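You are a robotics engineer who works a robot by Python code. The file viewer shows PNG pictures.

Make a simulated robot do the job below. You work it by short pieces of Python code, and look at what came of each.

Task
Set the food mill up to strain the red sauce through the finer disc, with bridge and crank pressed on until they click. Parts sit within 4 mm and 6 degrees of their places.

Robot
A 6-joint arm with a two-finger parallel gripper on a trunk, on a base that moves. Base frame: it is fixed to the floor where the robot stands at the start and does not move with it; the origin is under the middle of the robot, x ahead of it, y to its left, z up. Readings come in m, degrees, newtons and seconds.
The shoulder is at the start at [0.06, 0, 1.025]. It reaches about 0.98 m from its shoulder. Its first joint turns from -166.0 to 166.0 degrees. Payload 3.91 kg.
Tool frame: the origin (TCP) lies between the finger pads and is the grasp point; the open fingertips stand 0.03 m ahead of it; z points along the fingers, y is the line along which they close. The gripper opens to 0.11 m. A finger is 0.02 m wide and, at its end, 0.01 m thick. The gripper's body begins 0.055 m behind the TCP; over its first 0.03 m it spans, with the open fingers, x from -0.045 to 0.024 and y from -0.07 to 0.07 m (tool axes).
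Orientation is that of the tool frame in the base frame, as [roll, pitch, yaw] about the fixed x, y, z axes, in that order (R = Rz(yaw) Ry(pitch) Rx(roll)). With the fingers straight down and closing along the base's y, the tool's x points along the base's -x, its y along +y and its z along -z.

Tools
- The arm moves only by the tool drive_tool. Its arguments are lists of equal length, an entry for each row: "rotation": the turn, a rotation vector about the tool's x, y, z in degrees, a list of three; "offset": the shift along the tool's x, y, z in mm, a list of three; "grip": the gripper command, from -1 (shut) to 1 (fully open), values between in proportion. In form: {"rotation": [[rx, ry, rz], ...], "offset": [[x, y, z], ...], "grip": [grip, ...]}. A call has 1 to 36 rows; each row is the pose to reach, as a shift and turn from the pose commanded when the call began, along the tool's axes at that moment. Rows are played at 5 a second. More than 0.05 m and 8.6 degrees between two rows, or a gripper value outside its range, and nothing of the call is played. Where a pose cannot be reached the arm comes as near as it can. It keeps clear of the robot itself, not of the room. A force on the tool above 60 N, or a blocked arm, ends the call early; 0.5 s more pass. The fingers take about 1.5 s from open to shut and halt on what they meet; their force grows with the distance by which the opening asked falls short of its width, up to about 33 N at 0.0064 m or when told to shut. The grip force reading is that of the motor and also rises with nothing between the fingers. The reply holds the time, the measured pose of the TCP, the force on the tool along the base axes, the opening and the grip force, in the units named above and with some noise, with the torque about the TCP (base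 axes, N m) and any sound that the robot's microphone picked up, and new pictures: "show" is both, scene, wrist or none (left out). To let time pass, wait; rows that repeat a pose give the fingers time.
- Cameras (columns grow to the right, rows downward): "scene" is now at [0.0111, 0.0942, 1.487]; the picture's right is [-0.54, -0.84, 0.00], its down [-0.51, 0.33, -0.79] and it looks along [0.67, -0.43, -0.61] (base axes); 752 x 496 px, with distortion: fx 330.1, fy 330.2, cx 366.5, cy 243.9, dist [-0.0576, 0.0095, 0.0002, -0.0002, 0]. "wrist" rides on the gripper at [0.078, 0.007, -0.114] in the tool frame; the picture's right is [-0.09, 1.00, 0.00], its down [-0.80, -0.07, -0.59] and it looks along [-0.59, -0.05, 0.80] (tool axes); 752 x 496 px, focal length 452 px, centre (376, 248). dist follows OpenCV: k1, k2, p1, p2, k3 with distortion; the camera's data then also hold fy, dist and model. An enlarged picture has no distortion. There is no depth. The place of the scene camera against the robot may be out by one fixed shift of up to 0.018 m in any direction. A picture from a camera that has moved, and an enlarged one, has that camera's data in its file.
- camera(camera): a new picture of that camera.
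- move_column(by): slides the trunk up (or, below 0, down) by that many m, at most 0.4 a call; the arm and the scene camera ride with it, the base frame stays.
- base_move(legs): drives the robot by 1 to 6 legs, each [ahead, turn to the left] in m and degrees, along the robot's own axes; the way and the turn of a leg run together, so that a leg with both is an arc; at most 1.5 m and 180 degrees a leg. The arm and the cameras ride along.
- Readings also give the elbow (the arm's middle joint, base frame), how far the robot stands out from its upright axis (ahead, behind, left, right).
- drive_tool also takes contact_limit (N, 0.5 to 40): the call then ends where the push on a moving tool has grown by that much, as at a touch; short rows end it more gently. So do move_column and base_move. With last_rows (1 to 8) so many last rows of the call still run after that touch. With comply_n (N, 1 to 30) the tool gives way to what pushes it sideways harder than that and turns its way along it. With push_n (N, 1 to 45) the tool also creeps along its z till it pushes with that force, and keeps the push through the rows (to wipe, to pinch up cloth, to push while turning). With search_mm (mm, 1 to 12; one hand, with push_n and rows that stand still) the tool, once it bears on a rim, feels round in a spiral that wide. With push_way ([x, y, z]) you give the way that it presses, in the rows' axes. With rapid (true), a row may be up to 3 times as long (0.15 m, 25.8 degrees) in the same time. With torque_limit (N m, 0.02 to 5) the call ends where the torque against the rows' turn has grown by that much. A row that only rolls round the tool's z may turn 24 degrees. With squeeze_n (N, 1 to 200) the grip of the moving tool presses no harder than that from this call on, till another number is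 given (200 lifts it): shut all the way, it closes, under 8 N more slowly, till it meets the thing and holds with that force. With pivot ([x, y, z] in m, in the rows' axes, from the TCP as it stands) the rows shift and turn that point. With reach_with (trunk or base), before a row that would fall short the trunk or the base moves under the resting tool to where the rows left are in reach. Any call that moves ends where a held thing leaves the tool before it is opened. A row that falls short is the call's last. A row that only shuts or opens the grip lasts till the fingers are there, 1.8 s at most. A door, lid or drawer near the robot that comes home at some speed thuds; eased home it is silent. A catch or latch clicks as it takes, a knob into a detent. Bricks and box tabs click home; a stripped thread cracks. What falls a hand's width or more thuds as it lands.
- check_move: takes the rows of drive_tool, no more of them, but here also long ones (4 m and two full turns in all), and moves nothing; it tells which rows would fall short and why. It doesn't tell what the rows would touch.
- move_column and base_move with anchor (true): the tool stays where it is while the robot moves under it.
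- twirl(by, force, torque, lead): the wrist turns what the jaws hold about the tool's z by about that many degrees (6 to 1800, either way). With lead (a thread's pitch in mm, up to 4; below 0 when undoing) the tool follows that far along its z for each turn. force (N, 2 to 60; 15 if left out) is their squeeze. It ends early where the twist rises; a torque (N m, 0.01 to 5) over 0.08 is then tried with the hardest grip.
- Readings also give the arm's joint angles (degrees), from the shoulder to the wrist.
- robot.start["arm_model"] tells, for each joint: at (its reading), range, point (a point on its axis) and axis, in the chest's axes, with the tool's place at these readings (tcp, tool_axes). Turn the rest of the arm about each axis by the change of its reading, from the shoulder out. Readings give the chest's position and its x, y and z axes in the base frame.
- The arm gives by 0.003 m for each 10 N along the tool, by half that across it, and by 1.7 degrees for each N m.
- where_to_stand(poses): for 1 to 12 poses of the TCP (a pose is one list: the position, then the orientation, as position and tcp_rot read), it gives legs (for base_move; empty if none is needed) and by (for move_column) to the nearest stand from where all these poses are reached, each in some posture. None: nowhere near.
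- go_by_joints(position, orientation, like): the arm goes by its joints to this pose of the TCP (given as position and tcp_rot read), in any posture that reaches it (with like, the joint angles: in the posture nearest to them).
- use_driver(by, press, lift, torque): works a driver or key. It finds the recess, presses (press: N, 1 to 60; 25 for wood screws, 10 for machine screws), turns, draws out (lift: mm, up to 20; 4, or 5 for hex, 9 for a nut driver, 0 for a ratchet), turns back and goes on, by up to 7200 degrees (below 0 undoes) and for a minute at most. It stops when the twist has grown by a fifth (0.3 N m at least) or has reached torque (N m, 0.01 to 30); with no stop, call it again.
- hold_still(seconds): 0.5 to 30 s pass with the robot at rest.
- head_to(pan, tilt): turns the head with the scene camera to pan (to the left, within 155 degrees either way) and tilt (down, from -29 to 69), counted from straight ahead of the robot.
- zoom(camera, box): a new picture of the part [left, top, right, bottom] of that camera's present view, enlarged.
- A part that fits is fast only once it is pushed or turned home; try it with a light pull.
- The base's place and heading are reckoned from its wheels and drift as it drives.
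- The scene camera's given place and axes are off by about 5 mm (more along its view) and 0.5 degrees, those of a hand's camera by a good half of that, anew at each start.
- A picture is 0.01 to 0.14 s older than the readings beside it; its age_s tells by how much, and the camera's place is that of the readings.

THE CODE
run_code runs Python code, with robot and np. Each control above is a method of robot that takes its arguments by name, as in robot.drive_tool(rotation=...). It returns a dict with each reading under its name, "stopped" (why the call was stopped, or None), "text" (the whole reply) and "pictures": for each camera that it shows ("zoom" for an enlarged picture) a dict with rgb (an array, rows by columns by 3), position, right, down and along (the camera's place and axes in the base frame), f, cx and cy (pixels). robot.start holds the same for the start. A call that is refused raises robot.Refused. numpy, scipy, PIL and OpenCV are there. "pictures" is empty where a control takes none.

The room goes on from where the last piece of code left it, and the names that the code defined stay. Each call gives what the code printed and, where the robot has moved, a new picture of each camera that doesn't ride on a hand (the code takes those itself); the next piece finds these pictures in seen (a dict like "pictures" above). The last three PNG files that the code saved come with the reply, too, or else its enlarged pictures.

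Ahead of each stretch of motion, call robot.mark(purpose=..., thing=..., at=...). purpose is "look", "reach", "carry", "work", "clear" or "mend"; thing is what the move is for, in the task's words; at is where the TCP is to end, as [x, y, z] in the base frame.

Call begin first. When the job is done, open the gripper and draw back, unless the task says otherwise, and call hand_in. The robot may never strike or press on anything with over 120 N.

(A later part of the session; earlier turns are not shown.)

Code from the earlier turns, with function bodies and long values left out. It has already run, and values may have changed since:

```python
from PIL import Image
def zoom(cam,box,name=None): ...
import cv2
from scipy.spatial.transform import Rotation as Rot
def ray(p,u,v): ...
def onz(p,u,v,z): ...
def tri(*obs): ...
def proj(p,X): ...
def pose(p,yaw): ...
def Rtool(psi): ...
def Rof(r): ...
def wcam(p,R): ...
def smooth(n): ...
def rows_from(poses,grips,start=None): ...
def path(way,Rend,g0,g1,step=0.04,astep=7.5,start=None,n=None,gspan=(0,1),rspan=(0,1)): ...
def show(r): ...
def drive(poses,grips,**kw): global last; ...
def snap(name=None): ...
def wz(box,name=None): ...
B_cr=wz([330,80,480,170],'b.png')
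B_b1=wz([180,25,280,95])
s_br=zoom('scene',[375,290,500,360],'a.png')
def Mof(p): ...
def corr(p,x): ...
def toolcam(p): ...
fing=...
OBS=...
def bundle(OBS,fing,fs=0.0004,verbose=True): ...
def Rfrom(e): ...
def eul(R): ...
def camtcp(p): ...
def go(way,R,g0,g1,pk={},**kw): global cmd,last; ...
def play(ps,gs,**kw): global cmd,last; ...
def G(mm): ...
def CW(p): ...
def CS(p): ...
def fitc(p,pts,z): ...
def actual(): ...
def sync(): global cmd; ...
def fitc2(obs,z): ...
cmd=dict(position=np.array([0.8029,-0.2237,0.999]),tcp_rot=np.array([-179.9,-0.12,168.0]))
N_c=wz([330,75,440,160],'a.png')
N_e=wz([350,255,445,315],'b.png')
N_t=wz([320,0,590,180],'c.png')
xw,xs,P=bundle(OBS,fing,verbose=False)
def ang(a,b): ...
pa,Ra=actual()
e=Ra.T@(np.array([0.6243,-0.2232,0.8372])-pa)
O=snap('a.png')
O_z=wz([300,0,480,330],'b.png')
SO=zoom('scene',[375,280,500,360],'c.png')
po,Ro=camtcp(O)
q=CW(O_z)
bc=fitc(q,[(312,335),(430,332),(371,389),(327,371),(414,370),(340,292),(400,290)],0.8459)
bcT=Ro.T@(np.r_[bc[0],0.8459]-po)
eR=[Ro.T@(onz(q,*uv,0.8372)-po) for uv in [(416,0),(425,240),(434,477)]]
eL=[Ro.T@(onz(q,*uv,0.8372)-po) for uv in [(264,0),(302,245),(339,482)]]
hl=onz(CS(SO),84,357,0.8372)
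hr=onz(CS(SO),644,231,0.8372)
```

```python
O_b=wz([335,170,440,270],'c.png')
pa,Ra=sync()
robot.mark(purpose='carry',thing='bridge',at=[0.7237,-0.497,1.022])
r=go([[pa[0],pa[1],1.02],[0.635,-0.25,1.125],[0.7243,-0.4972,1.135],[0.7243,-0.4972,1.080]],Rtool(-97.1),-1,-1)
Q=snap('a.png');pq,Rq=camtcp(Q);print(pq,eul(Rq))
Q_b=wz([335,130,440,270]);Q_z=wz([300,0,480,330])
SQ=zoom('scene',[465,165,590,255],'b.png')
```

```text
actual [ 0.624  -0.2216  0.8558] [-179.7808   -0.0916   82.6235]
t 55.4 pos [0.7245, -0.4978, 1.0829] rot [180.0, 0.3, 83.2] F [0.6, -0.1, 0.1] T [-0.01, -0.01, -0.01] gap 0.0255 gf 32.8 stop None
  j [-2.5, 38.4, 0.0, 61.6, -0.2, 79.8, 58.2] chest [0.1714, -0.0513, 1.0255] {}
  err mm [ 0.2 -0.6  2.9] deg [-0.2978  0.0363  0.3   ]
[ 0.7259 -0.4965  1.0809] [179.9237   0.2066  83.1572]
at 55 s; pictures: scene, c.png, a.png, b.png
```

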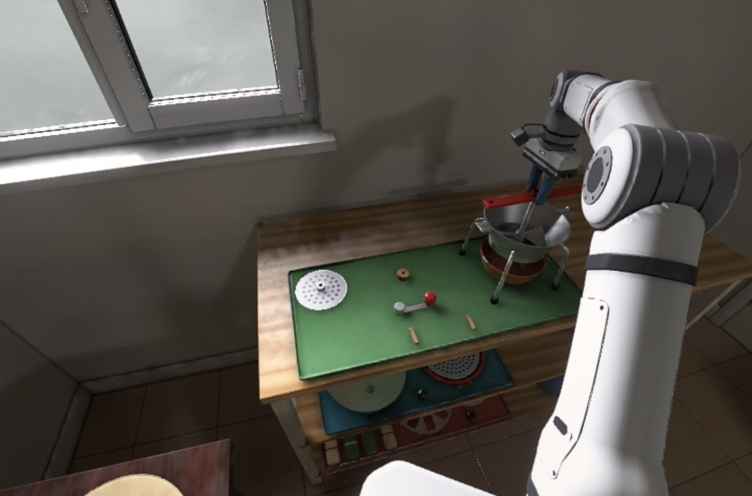

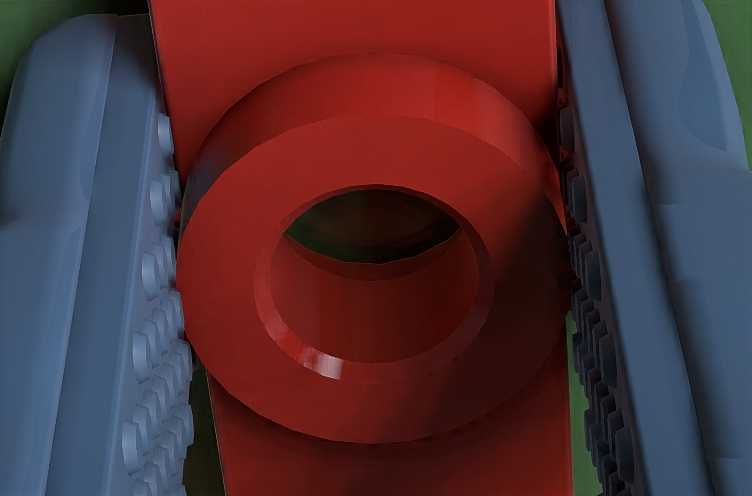

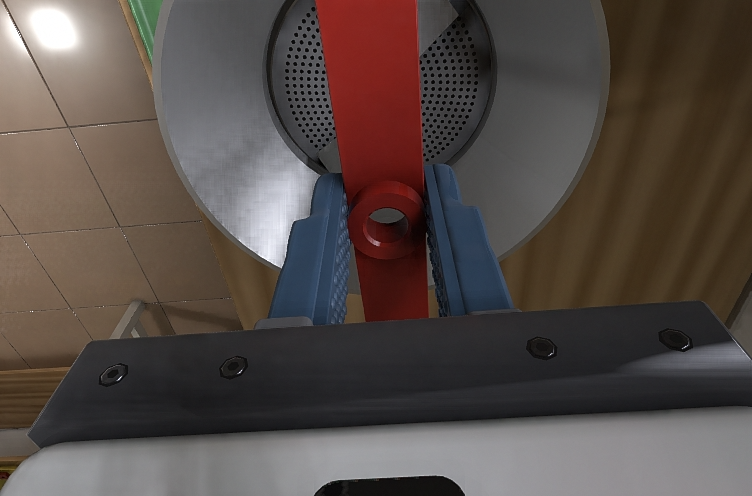

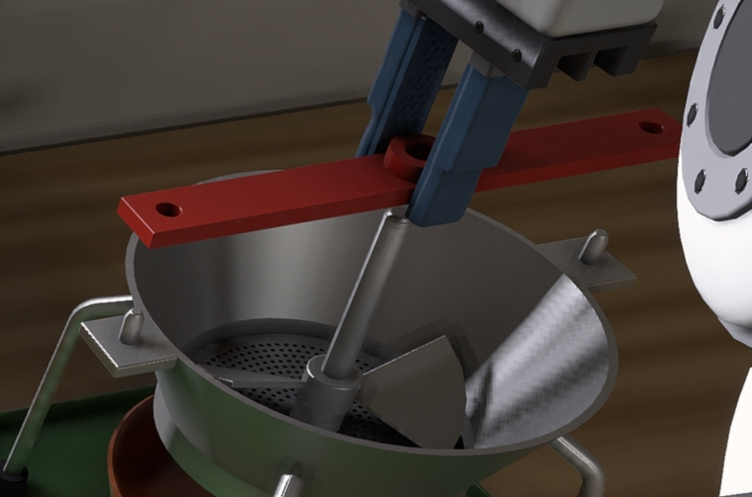

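```python
q=CW(O_b)
for z in (0.845,0.8459):
    b1=fitc(q,[(253,284),(494,280),(375,184),(373,382)],z);b2=fitc(q,[(176,282),(571,277),(375,115),(373,443)],z)
    print(b1,b2,Ro.T@(np.r_[b1[0],z]-po))
print('slip check',np.abs(Q_z['rgb'][20:250,330:400].astype(float)-O_z['rgb'][20:250,330:400]).mean())
def rededges(p,rows):
    im=p['rgb'].astype(float);red=(im[...,0]>1.7*im[...,1])&(im[...,0]>40);out=[]
    for v in rows:
        u=np.where(red[v,220:480])[0]+220;out.append((u.min(),u.max()))
    return out
print(rededges(O_z,[5,120,240,470]),rededges(Q_z,[5,120,240,470]))
bT=Ro.T@(np.r_[b1[0],0.8459]-po)
hb=pq+Rq@(bT+[0,0,0.016]);print('hole bottom now',hb,'shaft',P['shaftM'])
zt=pq[2]-0.0186
hl=onz(CS(SQ),168,209,zt);hr=onz(CS(SQ),652,128,zt);print('scene holes',hl,hr,(hl+hr)/2,ang(hr,hl))
pl=onz(CS(SQ),133,311,1.012);pr=onz(CS(SQ),599,233,1.012);print('scene pins',pl,pr,(pl+pr)/2,ang(pr,pl))
print('scene shaft',onz(CS(SQ),399,215,1.043))
```

```text
(array([ 0.6232, -0.2229]), np.float64(0.007900465784998137), np.float64(0.032897403606039696)) (array([ 0.6231, -0.223 ]), np.float64(0.01300982828644507), np.float64(0.015937978651276927)) [-0.0014 -0.0006  0.0108]
(array([ 0.6233, -0.2223]), np.float64(0.007842364854274766), np.float64(0.03265547232669721)) (array([ 0.6232, -0.2224]), np.float64(0.012914152518406078), np.float64(0.015820768913052743)) [-0.0008 -0.0006  0.0099]
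slip check 32.080269151138715
[(np.int64(263), np.int64(416)), (np.int64(282), np.int64(420)), (np.int64(300), np.int64(425)), (np.int64(337), np.int64(433))] [(np.int64(264), np.int64(416)), (np.int64(282), np.int64(420)), (np.int64(301), np.int64(425)), (np.int64(337), np.int64(434))]
hole bottom now [ 0.7252 -0.4973  1.055 ] shaft [ 0.7237 -0.4981  1.043 ]
scene holes [ 0.7387 -0.3877  1.0623] [ 0.7142 -0.6155  1.0623] [ 0.7264 -0.5016  1.0623] -96.1479754159967
scene pins [ 0.7381 -0.3848  1.012 ] [ 0.7105 -0.6095  1.012 ] [ 0.7243 -0.4971  1.012 ] -96.99679361250398
scene shaft [ 0.7217 -0.4962  1.043 ]
at 55 s; pictures: none, as the robot has not moved
```

```python
pa,Ra=sync()
xy=pa[:2]+np.array([-0.0014,0.0005])
Rb=Rot.from_euler('z',-0.55,degrees=True).as_matrix()@Ra
zs=np.arange(pa[2]-0.004,1.017,-0.0045)
ps=[(np.r_[xy,z],Rb) for z in zs]
r=play(ps,[-1]*len(ps),contact_limit=6)
T1=snap('a.png');print(camtcp(T1)[0],eul(camtcp(T1)[1]))
ST1=zoom('scene',[465,175,590,260],'b.png')
```

```text
actual [ 0.7259 -0.4965  1.0809] [179.9237   0.2066  83.1572]
t 59.0 pos [0.7233, -0.4945, 1.0231] rot [-180.0, 0.1, 82.8] F [3.2, 3.1, -1.4] T [0.09, 0.02, 0.02] gap 0.0255 gf 32.9 stop stopped in row 14: the force on the tool changed by as much as was asked; the commanded pose now lies on the row's line, as far along as the tool got
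  j [-2.4, 39.8, 0.0, 68.3, -0.1, 72.0, 58.5] chest [0.1717, -0.0511, 1.0255] {'heard': 'snap'}
clock: 59.0
position: [0.7233, -0.4945, 1.0231]
tcp_rot: [-180.0, 0.1, 82.8]
force: [3.2, 3.1, -1.4]
wrist_torque: [0.09, 0.02, 0.02]
finger_gap: 0.0255
grasp_force: 32.9
joint angles: [-2.4, 39.8, 0.0, 68.3, -0.1, 72.0, 58.5]
elbow: [0.4381, -0.2717, 1.3075]
joints allow a turn about the tool's z of: [110.0, -230.0]
trunk travel left (down, up): [-0.45, 0.16]
robot x, y, heading: [0.1731, -0.0532, -41.2]
stands out: [0.768, 0.26, 0.269, 0.263]
chest position: [0.1717, -0.0511, 1.0255]
chest axes: [[0.7534, -0.6576, -0.0006], [0.6576, 0.7534, -0.0004], [0.0007, 0.0, 1.0]]
head pan, tilt: [20.0, 42.1]
heard: snap
stopped in row 14: the force on the tool changed by as much as was asked; the commanded pose now lies on the row's line, as far along as the tool got
[ 0.7238 -0.4972  1.0242] [-179.8635    0.0371   82.8353]
at 59 s; pictures: scene, a.png, b.png
```

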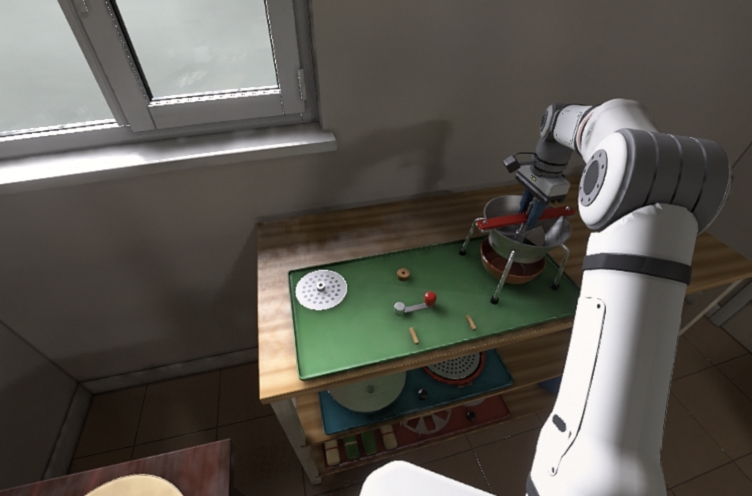

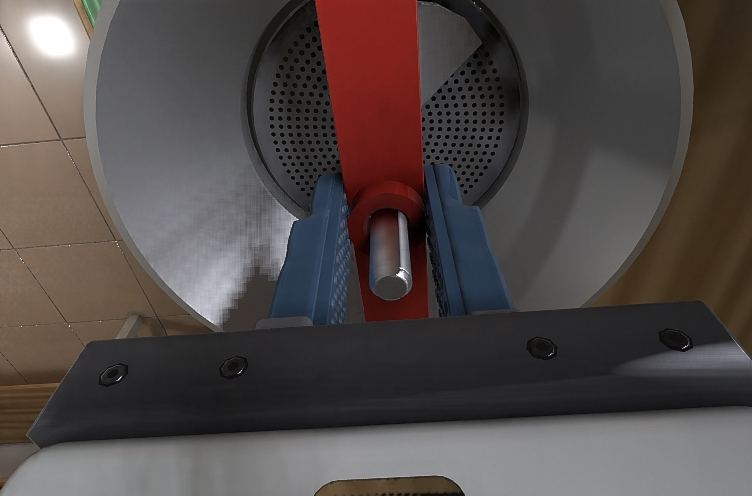

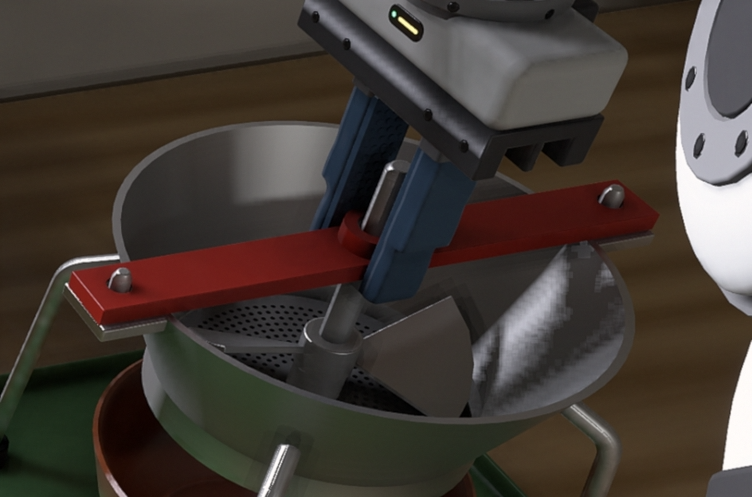

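```python
e1=zoom('scene',[468,212,508,242],'a.png');e2=zoom('scene',[545,198,585,226],'b.png')
T1z=wz([335,170,440,315],'c.png')
```

```text
at 59 s; pictures: a.png, b.png, c.png
```

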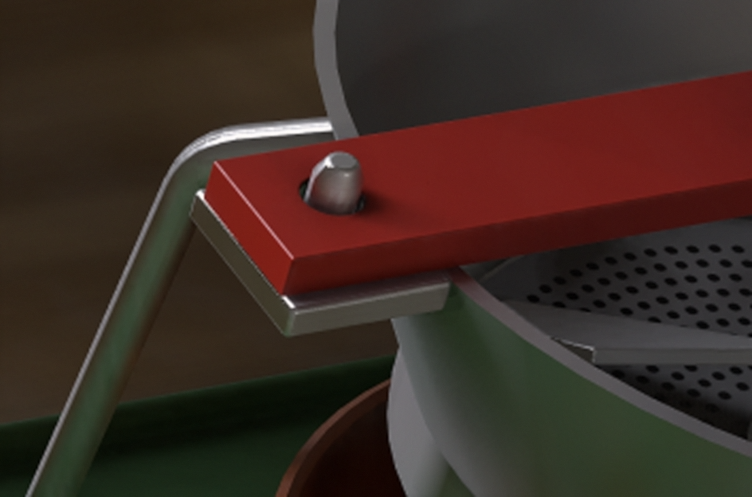

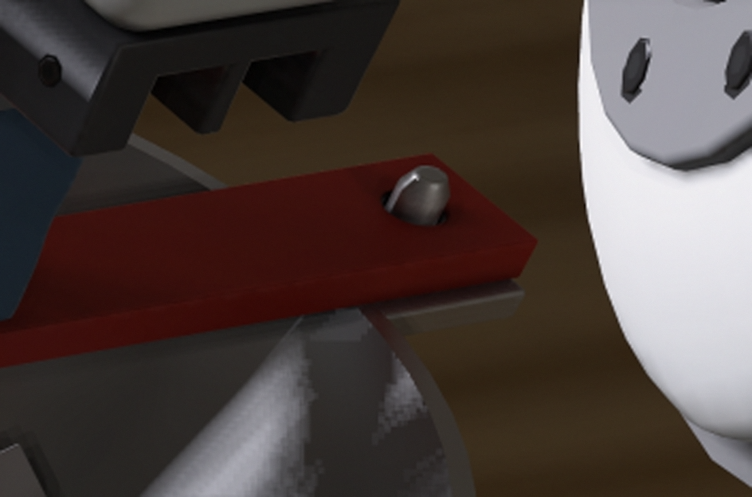

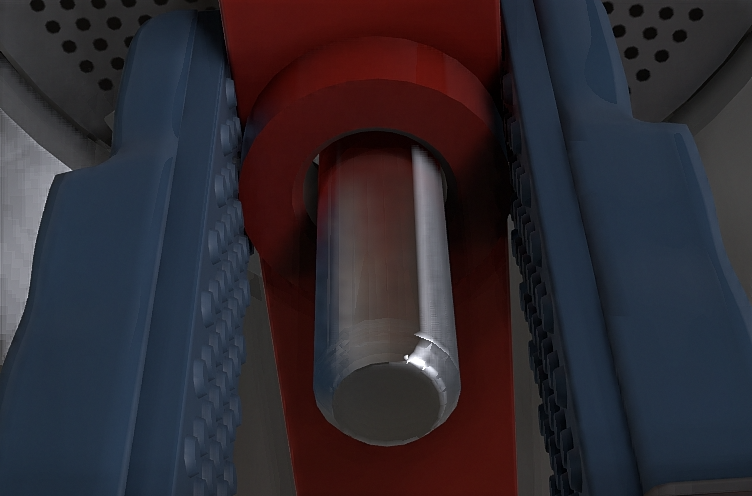

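```python
pa,Ra=sync()
robot.mark(purpose='work',thing='bridge',at=pa.tolist())
ps=[(pa+[0,0,-d],Ra) for d in (0.002,0.004,0.006,0.008,0.010)]
r=play(ps,[-1]*len(ps),contact_limit=16)
pa,Ra=sync()
```

```text
actual [ 0.7238 -0.4972  1.0242] [-179.8635    0.0371   82.8353]
t 60.7 pos [0.7233, -0.4945, 1.0231] rot [179.9, 0.1, 82.8] F [0.2, 2.8, 1.0] T [0.07, 0.02, 0.04] gap 0.0255 gf 33.2 stop stopped in row 5: the force on the tool changed by as much as was asked; the commanded pose now lies on the row's line, as far along as the tool got
  j [-2.4, 39.8, 0.0, 68.3, 0.0, 71.9, 58.5] chest [0.1712, -0.0508, 1.0254] {}
clock: 60.7
position: [0.7233, -0.4945, 1.0231]
tcp_rot: [179.9, 0.1, 82.8]
force: [0.2, 2.8, 1.0]
wrist_torque: [0.07, 0.02, 0.04]
finger_gap: 0.0255
grasp_force: 33.2
joint angles: [-2.4, 39.8, 0.0, 68.3, 0.0, 71.9, 58.5]
elbow: [0.4381, -0.2717, 1.3075]
joints allow a turn about the tool's z of: [110.0, -230.0]
trunk travel left (down, up): [-0.45, 0.16]
robot x, y, heading: [0.173, -0.0532, -41.2]
stands out: [0.768, 0.26, 0.269, 0.263]
chest position: [0.1712, -0.0508, 1.0254]
chest axes: [[0.7534, -0.6576, 0.0], [0.6576, 0.7534, -0.0003], [0.0002, 0.0002, 1.0]]
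head pan, tilt: [20.0, 42.1]
stopped in row 5: the force on the tool changed by as much as was asked; the commanded pose now lies on the row's line, as far along as the tool got
actual [ 0.7238 -0.4973  1.0242] [-179.9667    0.0558   82.856 ]
at 61 s; pictures: scene
```

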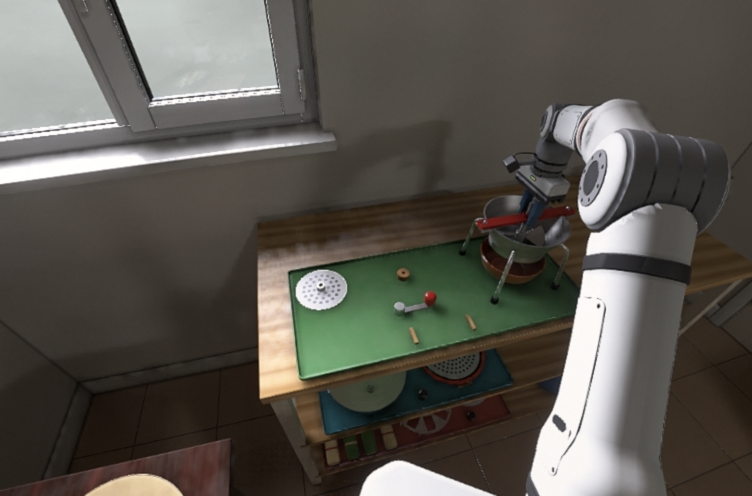

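```python
ps=[(pa+[0,0,d],Ra) for d in (0.0008,0.0016,0.0024,0.0032,0.004)]
r=play(ps,[-1]*len(ps),contact_limit=4)
pb,Rb=actual();print(pb-pa)
e1b=zoom('scene',[468,212,508,242],'a.png');e2b=zoom('scene',[545,198,585,226],'b.png')
```

```text
t 62.0 pos [0.7233, -0.4945, 1.0231] rot [179.9, 0.1, 82.8] F [1.9, 1.7, -1.5] T [0.03, 0.0, 0.0] gap 0.0255 gf 33.2 stop stopped in row 4: the force on the tool changed by as much as was asked; the commanded pose now lies on the row's line, as far along as the tool got
  j [-2.4, 39.7, 0.0, 68.4, 0.0, 71.8, 58.5] chest [0.1715, -0.051, 1.0256] {}
clock: 62.0
position: [0.7233, -0.4945, 1.0231]
tcp_rot: [179.9, 0.1, 82.8]
force: [1.9, 1.7, -1.5]
wrist_torque: [0.03, 0.0, 0.0]
finger_gap: 0.0255
grasp_force: 33.2
joint angles: [-2.4, 39.7, 0.0, 68.4, 0.0, 71.8, 58.5]
elbow: [0.4402, -0.2697, 1.3089]
joints allow a turn about the tool's z of: [110.0, -230.0]
trunk travel left (down, up): [-0.45, 0.16]
robot x, y, heading: [0.1731, -0.0532, -41.2]
stands out: [0.768, 0.26, 0.269, 0.263]
chest position: [0.1715, -0.051, 1.0256]
chest axes: [[0.7534, -0.6576, -0.0004], [0.6576, 0.7534, -0.0004], [0.0005, 0.0, 1.0]]
head pan, tilt: [20.0, 42.1]
stopped in row 4: the force on the tool changed by as much as was asked; the commanded pose now lies on the row's line, as far along as the tool got
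[-0.0002 -0.0004 -0.0018]
at 62 s; pictures: scene, a.png, b.png
```

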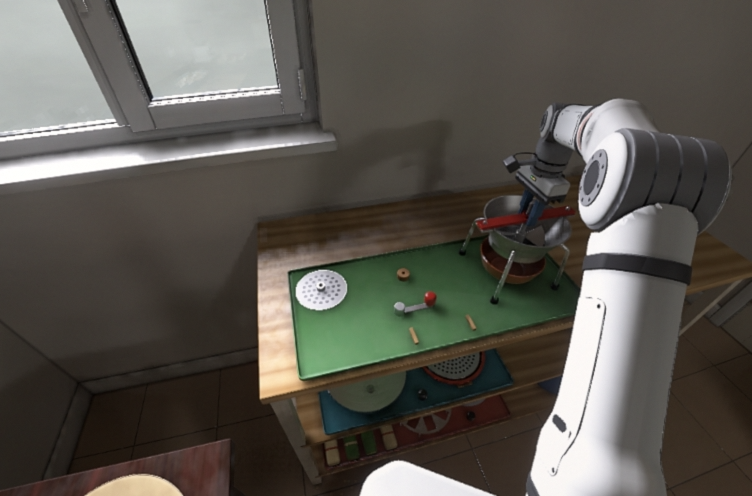

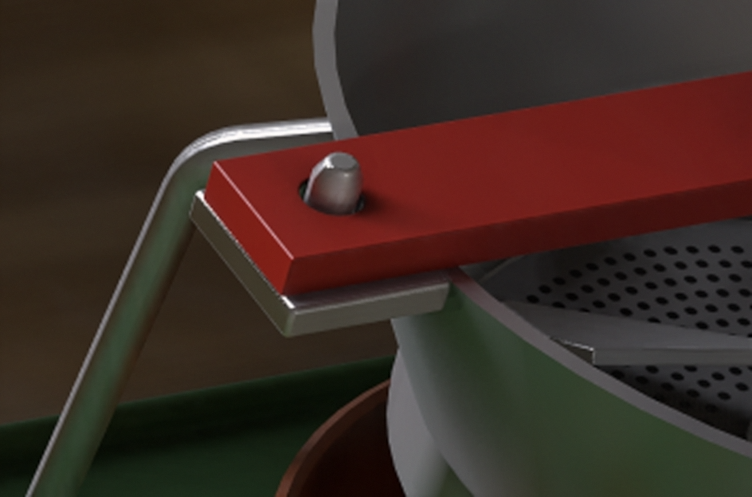

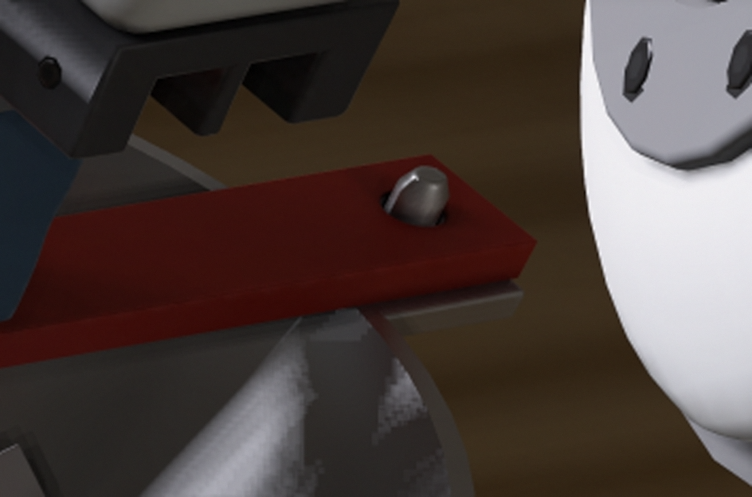

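```python
pa,Ra=sync()
robot.mark(purpose='clear',thing='bridge',at=[0.723,-0.485,1.10])
p2,g2=path([[pa[0],pa[1],1.08],[0.723,-0.485,1.10]],Rtool(-100),G(44),G(44),start=cmd,n=6)
r=play([(pa,Ra)]+p2,[G(44)]+g2)
U=snap('a.png');print(camtcp(U)[0],eul(camtcp(U)[1]))
U_z=wz([330,120,450,240],'b.png')
SU=zoom('scene',[465,175,590,260],'c.png')
print('crank arm edges',[onz(CW(B_cr),*uv,0.827) for uv in [(232,278),(519,229)]],[onz(CW(N_t),*uv,0.827) for uv in [(629,0),(599,264)]])
print('crank hub',fitc(CW(B_cr),[(520,221),(665,216),(597,151),(588,290)],0.8433))
```

```text
actual [ 0.7235 -0.4977  1.0224] [-179.9723    0.0598   82.829 ]
t 64.2 pos [0.7207, -0.4817, 1.1036] rot [179.8, 0.1, 79.8] F [0.7, -0.1, -0.5] T [0.0, -0.04, 0.03] gap 0.0435 gf 0.1 stop None
  j [-3.3, 36.0, 0.0, 62.5, -0.1, 81.4, 62.4] chest [0.1712, -0.0511, 1.0255] {}
  err mm [-2.3  3.3  3.6] deg [-0.1335 -0.1794 -0.1998]
[ 0.7222 -0.4834  1.1034] [179.9937   0.1436  79.6788]
crank arm edges [array([ 0.7027, -0.2296,  0.827 ]), array([ 0.7087, -0.1793,  0.827 ])] [array([ 0.7067, -0.1911,  0.827 ]), array([ 0.7019, -0.2343,  0.827 ])]
crank hub (array([ 0.7044, -0.1675]), np.float64(0.01192332789784405), np.float64(0.046001596816110796))
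at 64 s; pictures: scene, a.png, b.png, c.png
```

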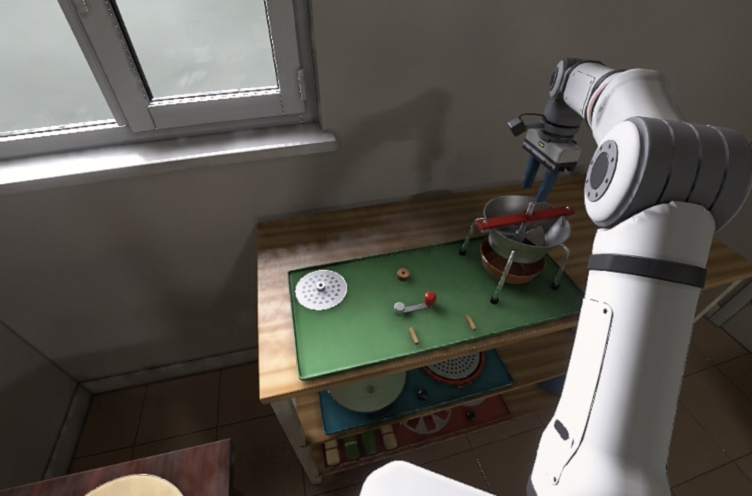

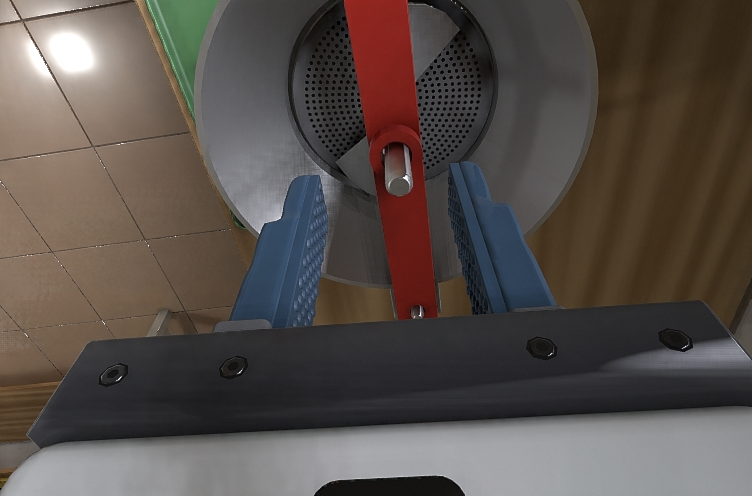

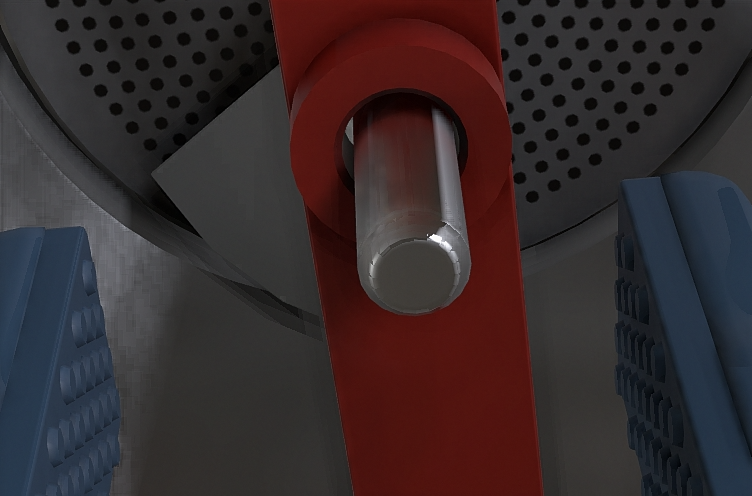

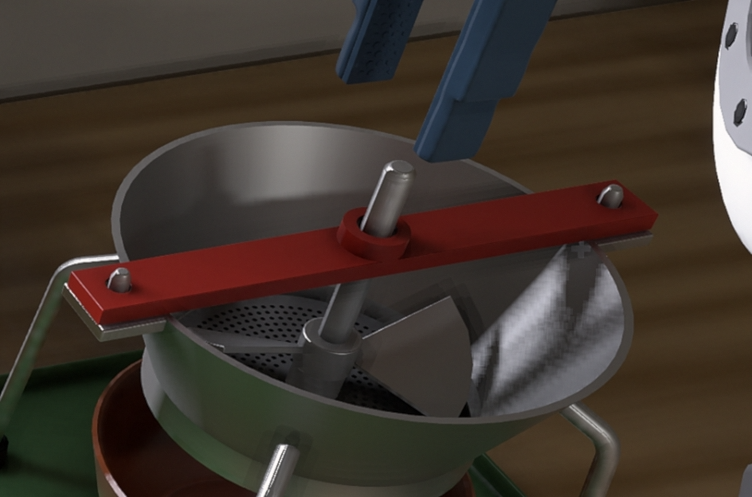

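```python
for z in (1.042,1.043,1.044): print(onz(CW(U_z),415,275,z))
print(tri((CW(U_z),415,275),(CS(SU),401,167)))
print('boss',fitc(CW(U_z),[(290,160),(511,150),(398,60),(312,219),(495,210)],1.013))
pa,Ra=sync();cmd['position']=pa+np.array([0.0003,-0.0005,-0.001])
robot.mark(purpose='reach',thing='crank',at=[0.7044,-0.1675,0.855])
r=go([[0.71,-0.23,1.10],[0.7044,-0.1675,0.93]],Rtool(-96.8),G(44),G(42))
V=snap('a.png');print(camtcp(V)[0],eul(camtcp(V)[1]))
V_z=wz([320,70,450,280],'b.png');V_h=wz([335,85,435,175],'c.png')
```

```text
[ 0.7242 -0.4991  1.042 ]
[ 0.7242 -0.4985  1.043 ]
[ 0.7243 -0.498   1.044 ]
(array([ 0.7242, -0.4992,  1.0416]), [0.1, 0.1])
boss (array([ 0.7234, -0.5003]), np.float64(0.012908938672543448), np.float64(0.1620532529060456))
actual [ 0.7222 -0.4834  1.1034] [179.9937   0.1436  79.6788]
t 67.9 pos [0.702, -0.1657, 0.9279] rot [-179.9, 0.1, 83.2] F [0.3, -0.2, 0.1] T [0.0, 0.0, -0.01] gap 0.0424 gf 0.2 stop None
  j [-32.3, 25.4, 0.0, 110.0, -0.3, 44.8, 88.2] chest [0.1712, -0.0511, 1.0256] {}
  err mm [-2.4  1.8 -2.1] deg [-0.0875  0.1111 -0.0001]
[ 0.7038 -0.1676  0.9277] [-179.8034    0.1771   83.0643]
at 68 s; pictures: scene, a.png, b.png, c.png
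```

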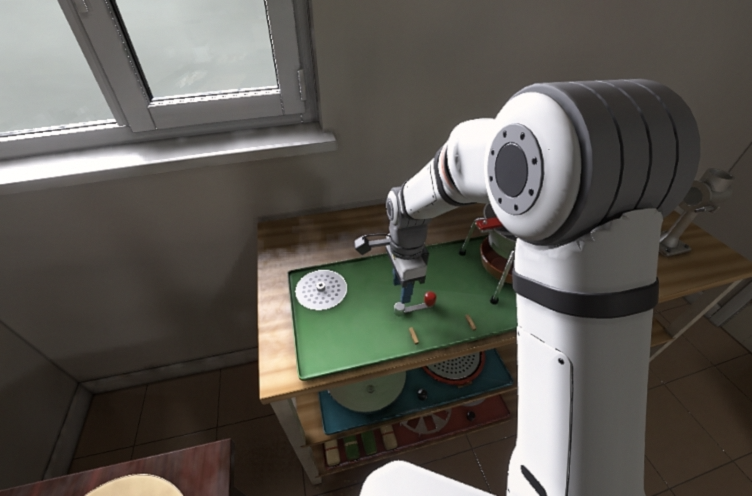

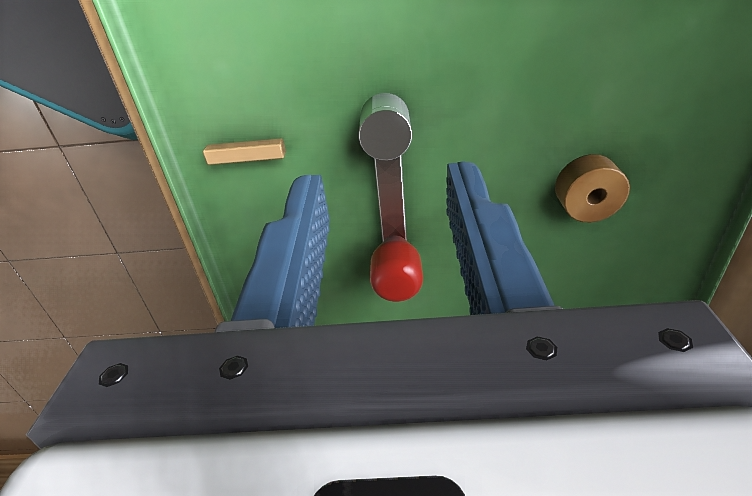

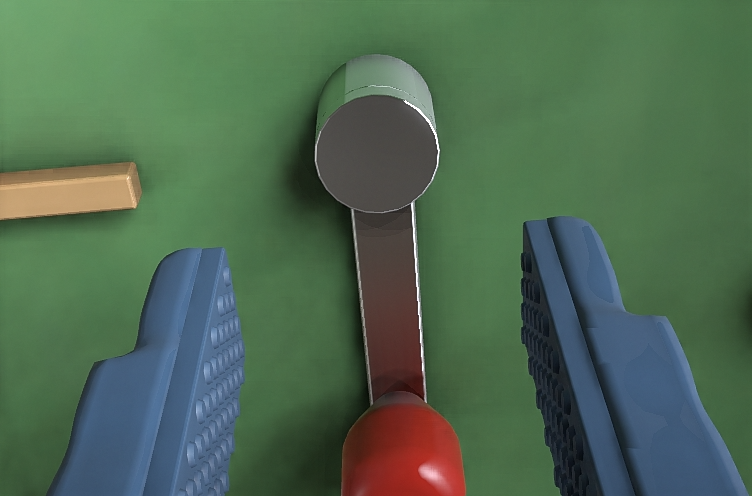

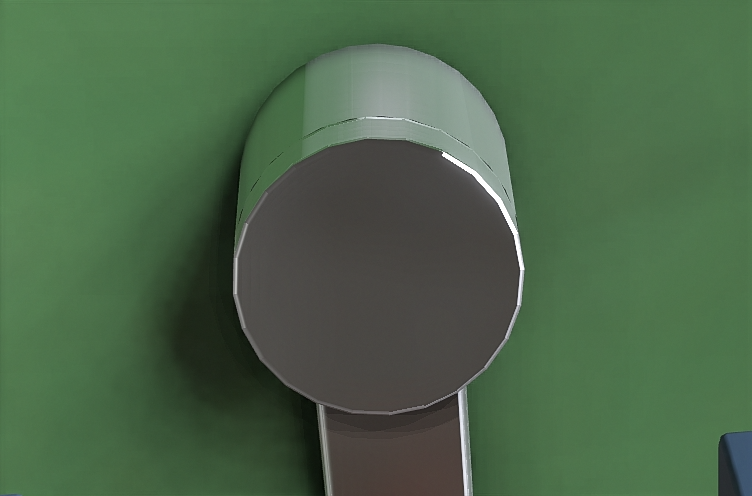

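```python
for z in (0.843,0.8445,0.846): print(z,fitc(CW(V_h),[(233,276),(524,272),(378,138),(380,415)],z),fitc(CW(B_cr),[(520,221),(665,216),(597,151),(588,290)],z))
print('base',[onz(CW(V_h),376,44,z) for z in (0.819,0.82,0.821)])
ch=fitc(CW(V_h),[(233,276),(524,272),(378,138),(380,415)],0.8445)[0]
pa,Ra=sync();cmd['position']=pa+np.array([0,0.0005,0.0005])
r=go([[ch[0],ch[1],0.856]],Rtool(-96.8),G(42),G(36),pk=dict(n=6))
pa,Ra=actual();e=Ra.T@(np.r_[ch,0.8445]-pa);print(pa,eul(Ra),'hub in tool',e)
if abs(e[0])<0.003 and abs(e[1])<0.002:
    r=play([(cmd['position'],Rof(cmd))],[-1])
X=snap('a.png');print(camtcp(X)[0],eul(camtcp(X)[1]))
X_h=wz([335,155,440,270],'b.png')
SX=zoom('scene',[370,255,460,330],'c.png')
```

```text
0.843 (array([ 0.7034, -0.169 ]), np.float64(0.012084753331925194), np.float64(0.027993854977908378)) (array([ 0.7045, -0.1675]), np.float64(0.011933125573245829), np.float64(0.04603939744917719))
0.8445 (array([ 0.7035, -0.1684]), np.float64(0.011992202256652382), np.float64(0.02777946407345709)) (array([ 0.7039, -0.1675]), np.float64(0.011884137196486561), np.float64(0.045850394548376666))
0.846 (array([ 0.7037, -0.1677]), np.float64(0.011899651181412459), np.float64(0.027565073136771173)) (array([ 0.7033, -0.1676]), np.float64(0.011835148819706386), np.float64(0.045661391622424385))
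base [array([ 0.7059, -0.1575,  0.819 ]), array([ 0.7059, -0.1572,  0.82  ]), array([ 0.706 , -0.1569,  0.821 ])]
actual [ 0.7038 -0.1676  0.9277] [-179.8034    0.1771   83.0643]
t 69.7 pos [0.7039, -0.1682, 0.8576] rot [179.8, -0.2, 83.7] F [0.8, 0.3, 0.0] T [-0.01, -0.02, 0.04] gap 0.0364 gf 0.0 stop None
  j [-32.0, 32.4, 0.0, 112.2, 0.4, 35.2, 86.9] chest [0.1712, -0.0511, 1.0255] {}
  err mm [0.3559 0.1665 1.6   ] deg [ 0.1759 -0.2215  0.4996]
[ 0.7036 -0.1675  0.8577] [179.7081  -0.1902  83.5941] hub in tool [-0.0009  0.      0.0132]
t 70.5 pos [0.7041, -0.1683, 0.8573] rot [179.8, -0.2, 83.7] F [-0.8, 0.0, 0.4] T [0.01, 0.02, 0.0] gap 0.0229 gf 32.8 stop None
  j [-32.0, 32.4, 0.0, 112.2, 0.4, 35.2, 86.9] chest [0.1712, -0.0511, 1.0255] {}
  err mm [0.5559 0.0665 1.3   ] deg [ 0.1759 -0.2215  0.4996]
[ 0.7038 -0.1676  0.8575] [179.7149  -0.1854  83.5955]
at 71 s; pictures: scene, a.png, b.png, c.png
```

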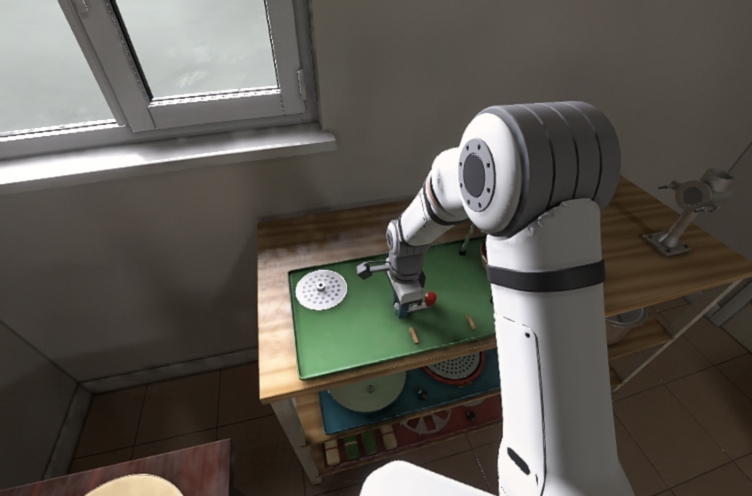

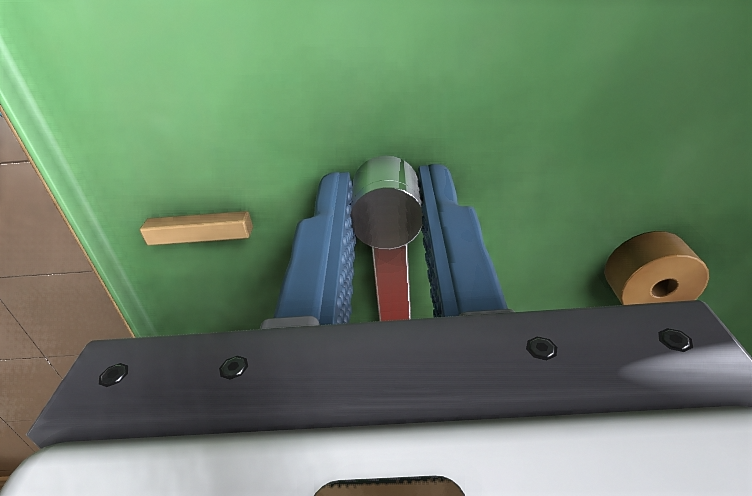

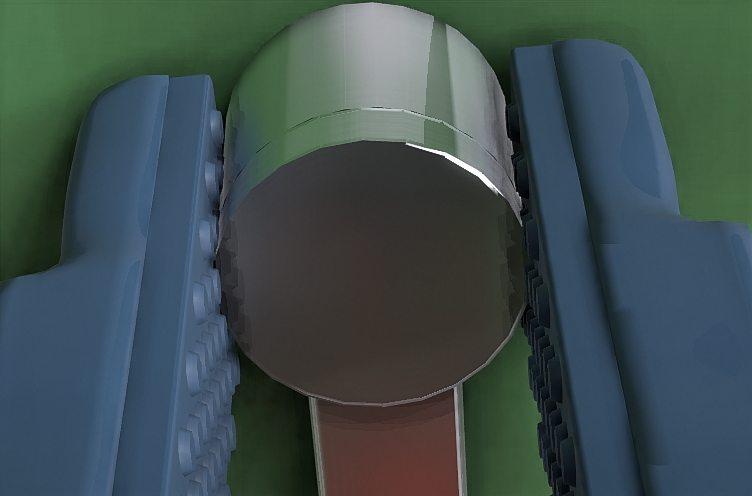

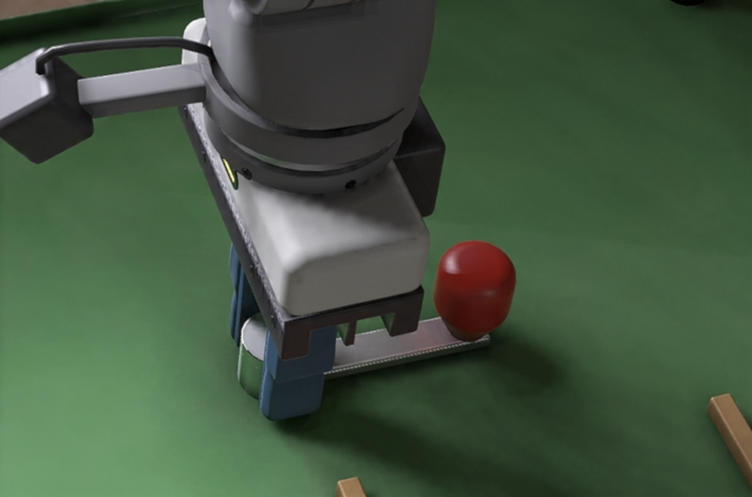

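```python
px,Rx=camtcp(X)
hc=fitc(CW(X_h),[(215,270),(532,266),(372,140),(381,406)],0.8445);print(hc)
hT=Rx.T@(np.r_[hc[0],0.8445]-px);print('hub top in tool',hT)
SHAFT=np.array([0.7241,-0.4988,1.0425])
Rc=Rtool(-96.8);tg=SHAFT-Rc@np.array([hT[0],hT[1],0.0375])+[0,0,0.011];print(tg)
pa,Ra=sync()
robot.mark(purpose='carry',thing='crank',at=[tg[0],tg[1],1.061])
r=go([[pa[0],pa[1],1.0],[0.707,-0.23,1.135],[tg[0],tg[1],1.145],tg],Rc,-1,-1)
Y=snap('a.png');py,Ry=camtcp(Y);print(py,eul(Ry))
Y_h=wz([320,100,455,270],'b.png');Y_h2=wz([335,155,440,270])
SY=zoom('scene',[495,170,570,232],'c.png')
```

```text
(array([ 0.7033, -0.1673]), np.float64(0.012058793966067894), np.float64(0.00799057644759911))
hub top in tool [ 0.0002 -0.0005  0.013 ]
[ 0.7246 -0.499   1.091 ]
actual [ 0.7038 -0.1676  0.8575] [179.7149  -0.1854  83.5955]
t 75.3 pos [0.7232, -0.4995, 1.0909] rot [179.7, 0.0, 83.2] F [0.4, 0.9, -0.6] T [0.04, 0.01, -0.01] gap 0.0229 gf 33.0 stop None
  j [-2.2, 38.5, 0.0, 60.3, 0.1, 81.0, 57.9] chest [0.1713, -0.0512, 1.0255] {}
  err mm [-1.3799 -0.4561 -0.1   ] deg [-0.0355 -0.2979 -0.    ]
[ 0.7241 -0.5002  1.0891] [179.7823   0.1253  83.1734]
at 75 s; pictures: scene, a.png, b.png, c.png
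```

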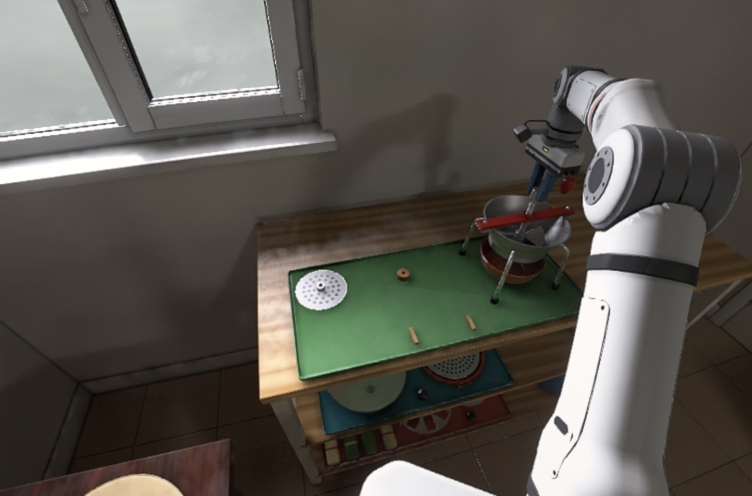

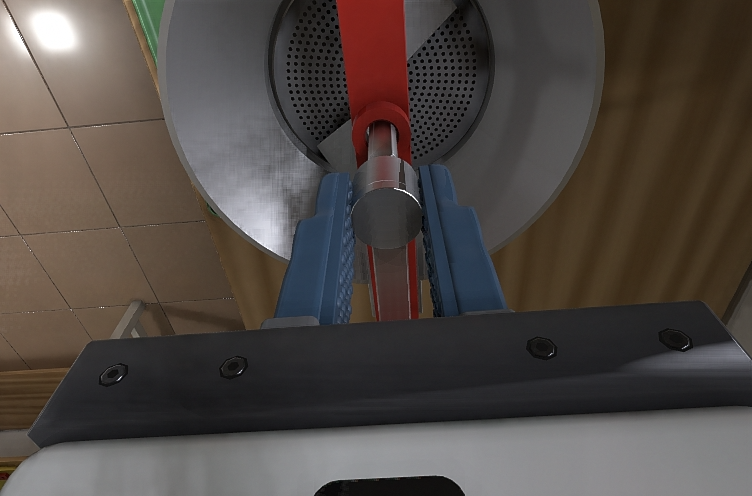

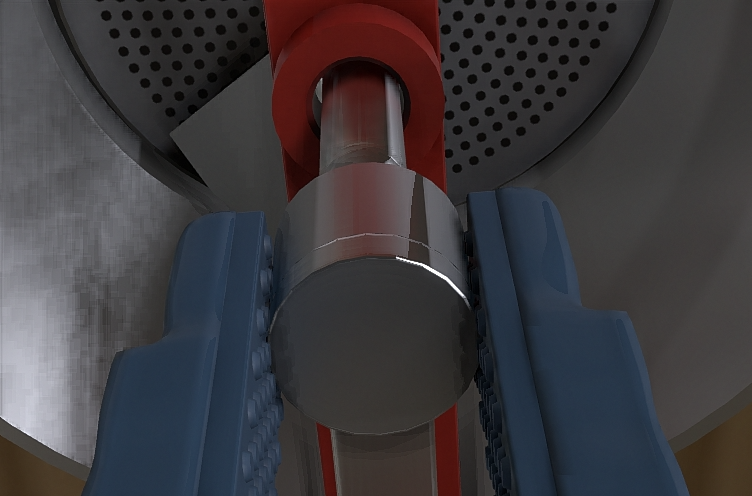

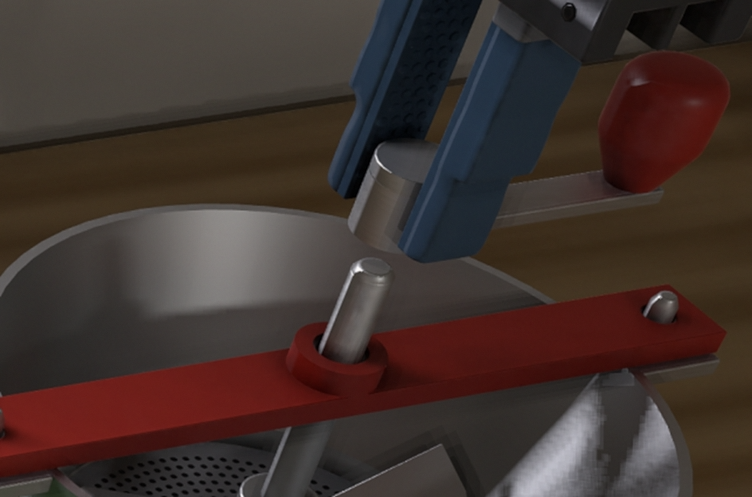

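```python
print('boss now',fitc(CW(Y_h),[(272,100),(444,95),(358,27),(285,148),(434,140)],1.013),'earlier (0.7234,-0.5003)')
hb=py+Ry@np.array([hT[0],hT[1],0.0375]);print('hub bottom',hb,'shaft',SHAFT)
print('shaft centre line px',proj(CW(Y_h),[SHAFT-[0,0,0.005],SHAFT-[0,0,0.025]]),'seen',(321+406)/2,(322+399)/2)
print('scene: shaft',proj(CS(SY),SHAFT),'hub top',proj(CS(SY),py+Ry@hT))
a=np.linspace(0,2*np.pi,40);im=SY['rgb'].copy()
for zc,rr,cc in ((0.013,0.012,None),(0.0375,0.012,None)):
    pts=np.array([py+Ry@np.array([hT[0]+rr*np.cos(t),hT[1]+rr*np.sin(t),zc]) for t in a])
    for u,v in proj(CS(SY),pts): cv2.circle(im,(int(round(u)),int(round(v))),1,(0,255,0),-1)
for u,v in proj(CS(SY),np.array([SHAFT+0.0043*np.array([np.cos(t),np.sin(t),0]) for t in a[::2]])): cv2.circle(im,(int(round(u)),int(round(v))),1,(0,255,255),-1)
Image.fromarray(im[100:400,250:550]).resize((900,900),Image.LANCZOS).save('a.png')
```

```text
boss now (array([ 0.723 , -0.4983]), np.float64(0.012778418744006294), np.float64(0.23830228512448925)) earlier (0.7234,-0.5003)
hub bottom [ 0.7237 -0.5     1.0515] shaft [ 0.7241 -0.4988  1.0425]
shaft centre line px [[369.188  184.9445]
 [366.4493 123.6711]] seen 363.5 360.5
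scene: shaft [[375.0557 264.6712]] hub top [[420.0027 165.1051]]
at 75 s; pictures: a.png
```

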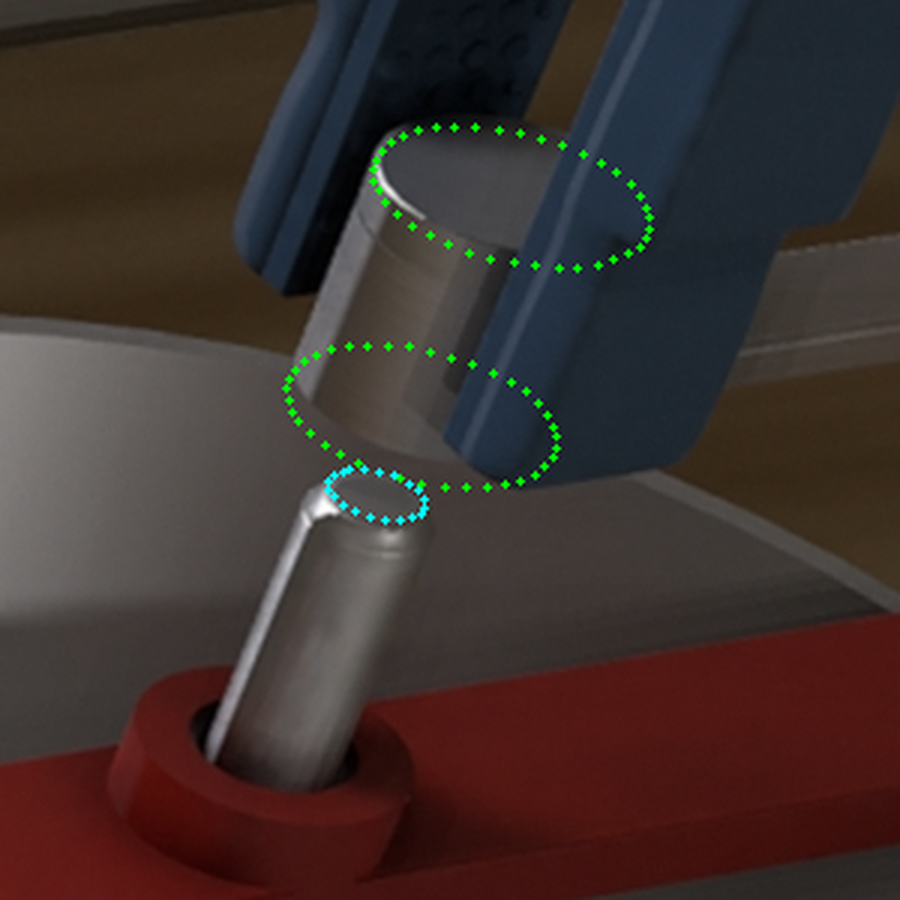

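```python
pa,Ra=sync()
xy=pa[:2]+np.array([-0.0001,0.0017])
zs=np.arange(pa[2]-0.003,1.052,-0.004)
ps=[(np.r_[xy,z],Ra) for z in zs]
r=play(ps,[-1]*len(ps),contact_limit=7)
Z=snap('a.png');print(camtcp(Z)[0],eul(camtcp(Z)[1]))
Z_h=wz([320,100,455,270],'b.png')
SZ=zoom('scene',[495,170,570,232],'c.png')
```

```text
actual [ 0.7241 -0.5002  1.0891] [179.7823   0.1253  83.1734]
t 77.9 pos [0.7221, -0.4983, 1.0603] rot [179.6, 0.1, 83.2] F [0.4, -1.4, 0.9] T [0.0, -0.08, -0.01] gap 0.0229 gf 33.1 stop stopped in row 9: the force on the tool changed by as much as was asked; the commanded pose now lies on the row's line, as far along as the tool got
  j [-2.2, 38.7, 0.0, 64.6, 0.1, 76.3, 57.9] chest [0.1712, -0.0511, 1.0255] {'heard': 'snap'}
clock: 77.9
position: [0.7221, -0.4983, 1.0603]
tcp_rot: [179.6, 0.1, 83.2]
force: [0.4, -1.4, 0.9]
wrist_torque: [0.0, -0.08, -0.01]
finger_gap: 0.0229
grasp_force: 33.1
joint angles: [-2.2, 38.7, 0.0, 64.6, 0.1, 76.3, 57.9]
elbow: [0.4323, -0.2651, 1.3135]
joints allow a turn about the tool's z of: [110.0, -230.0]
trunk travel left (down, up): [-0.45, 0.16]
robot x, y, heading: [0.173, -0.0532, -41.2]
stands out: [0.769, 0.26, 0.269, 0.263]
chest position: [0.1712, -0.0511, 1.0255]
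chest axes: [[0.7533, -0.6576, -0.0001], [0.6576, 0.7533, 0.0], [0.0001, -0.0001, 1.0]]
head pan, tilt: [20.0, 42.1]
heard: snap
stopped in row 9: the force on the tool changed by as much as was asked; the commanded pose now lies on the row's line, as far along as the tool got
[ 0.7238 -0.4985  1.0601] [179.6745   0.0884  83.1823]
at 78 s; pictures: scene, a.png, b.png, c.png
```

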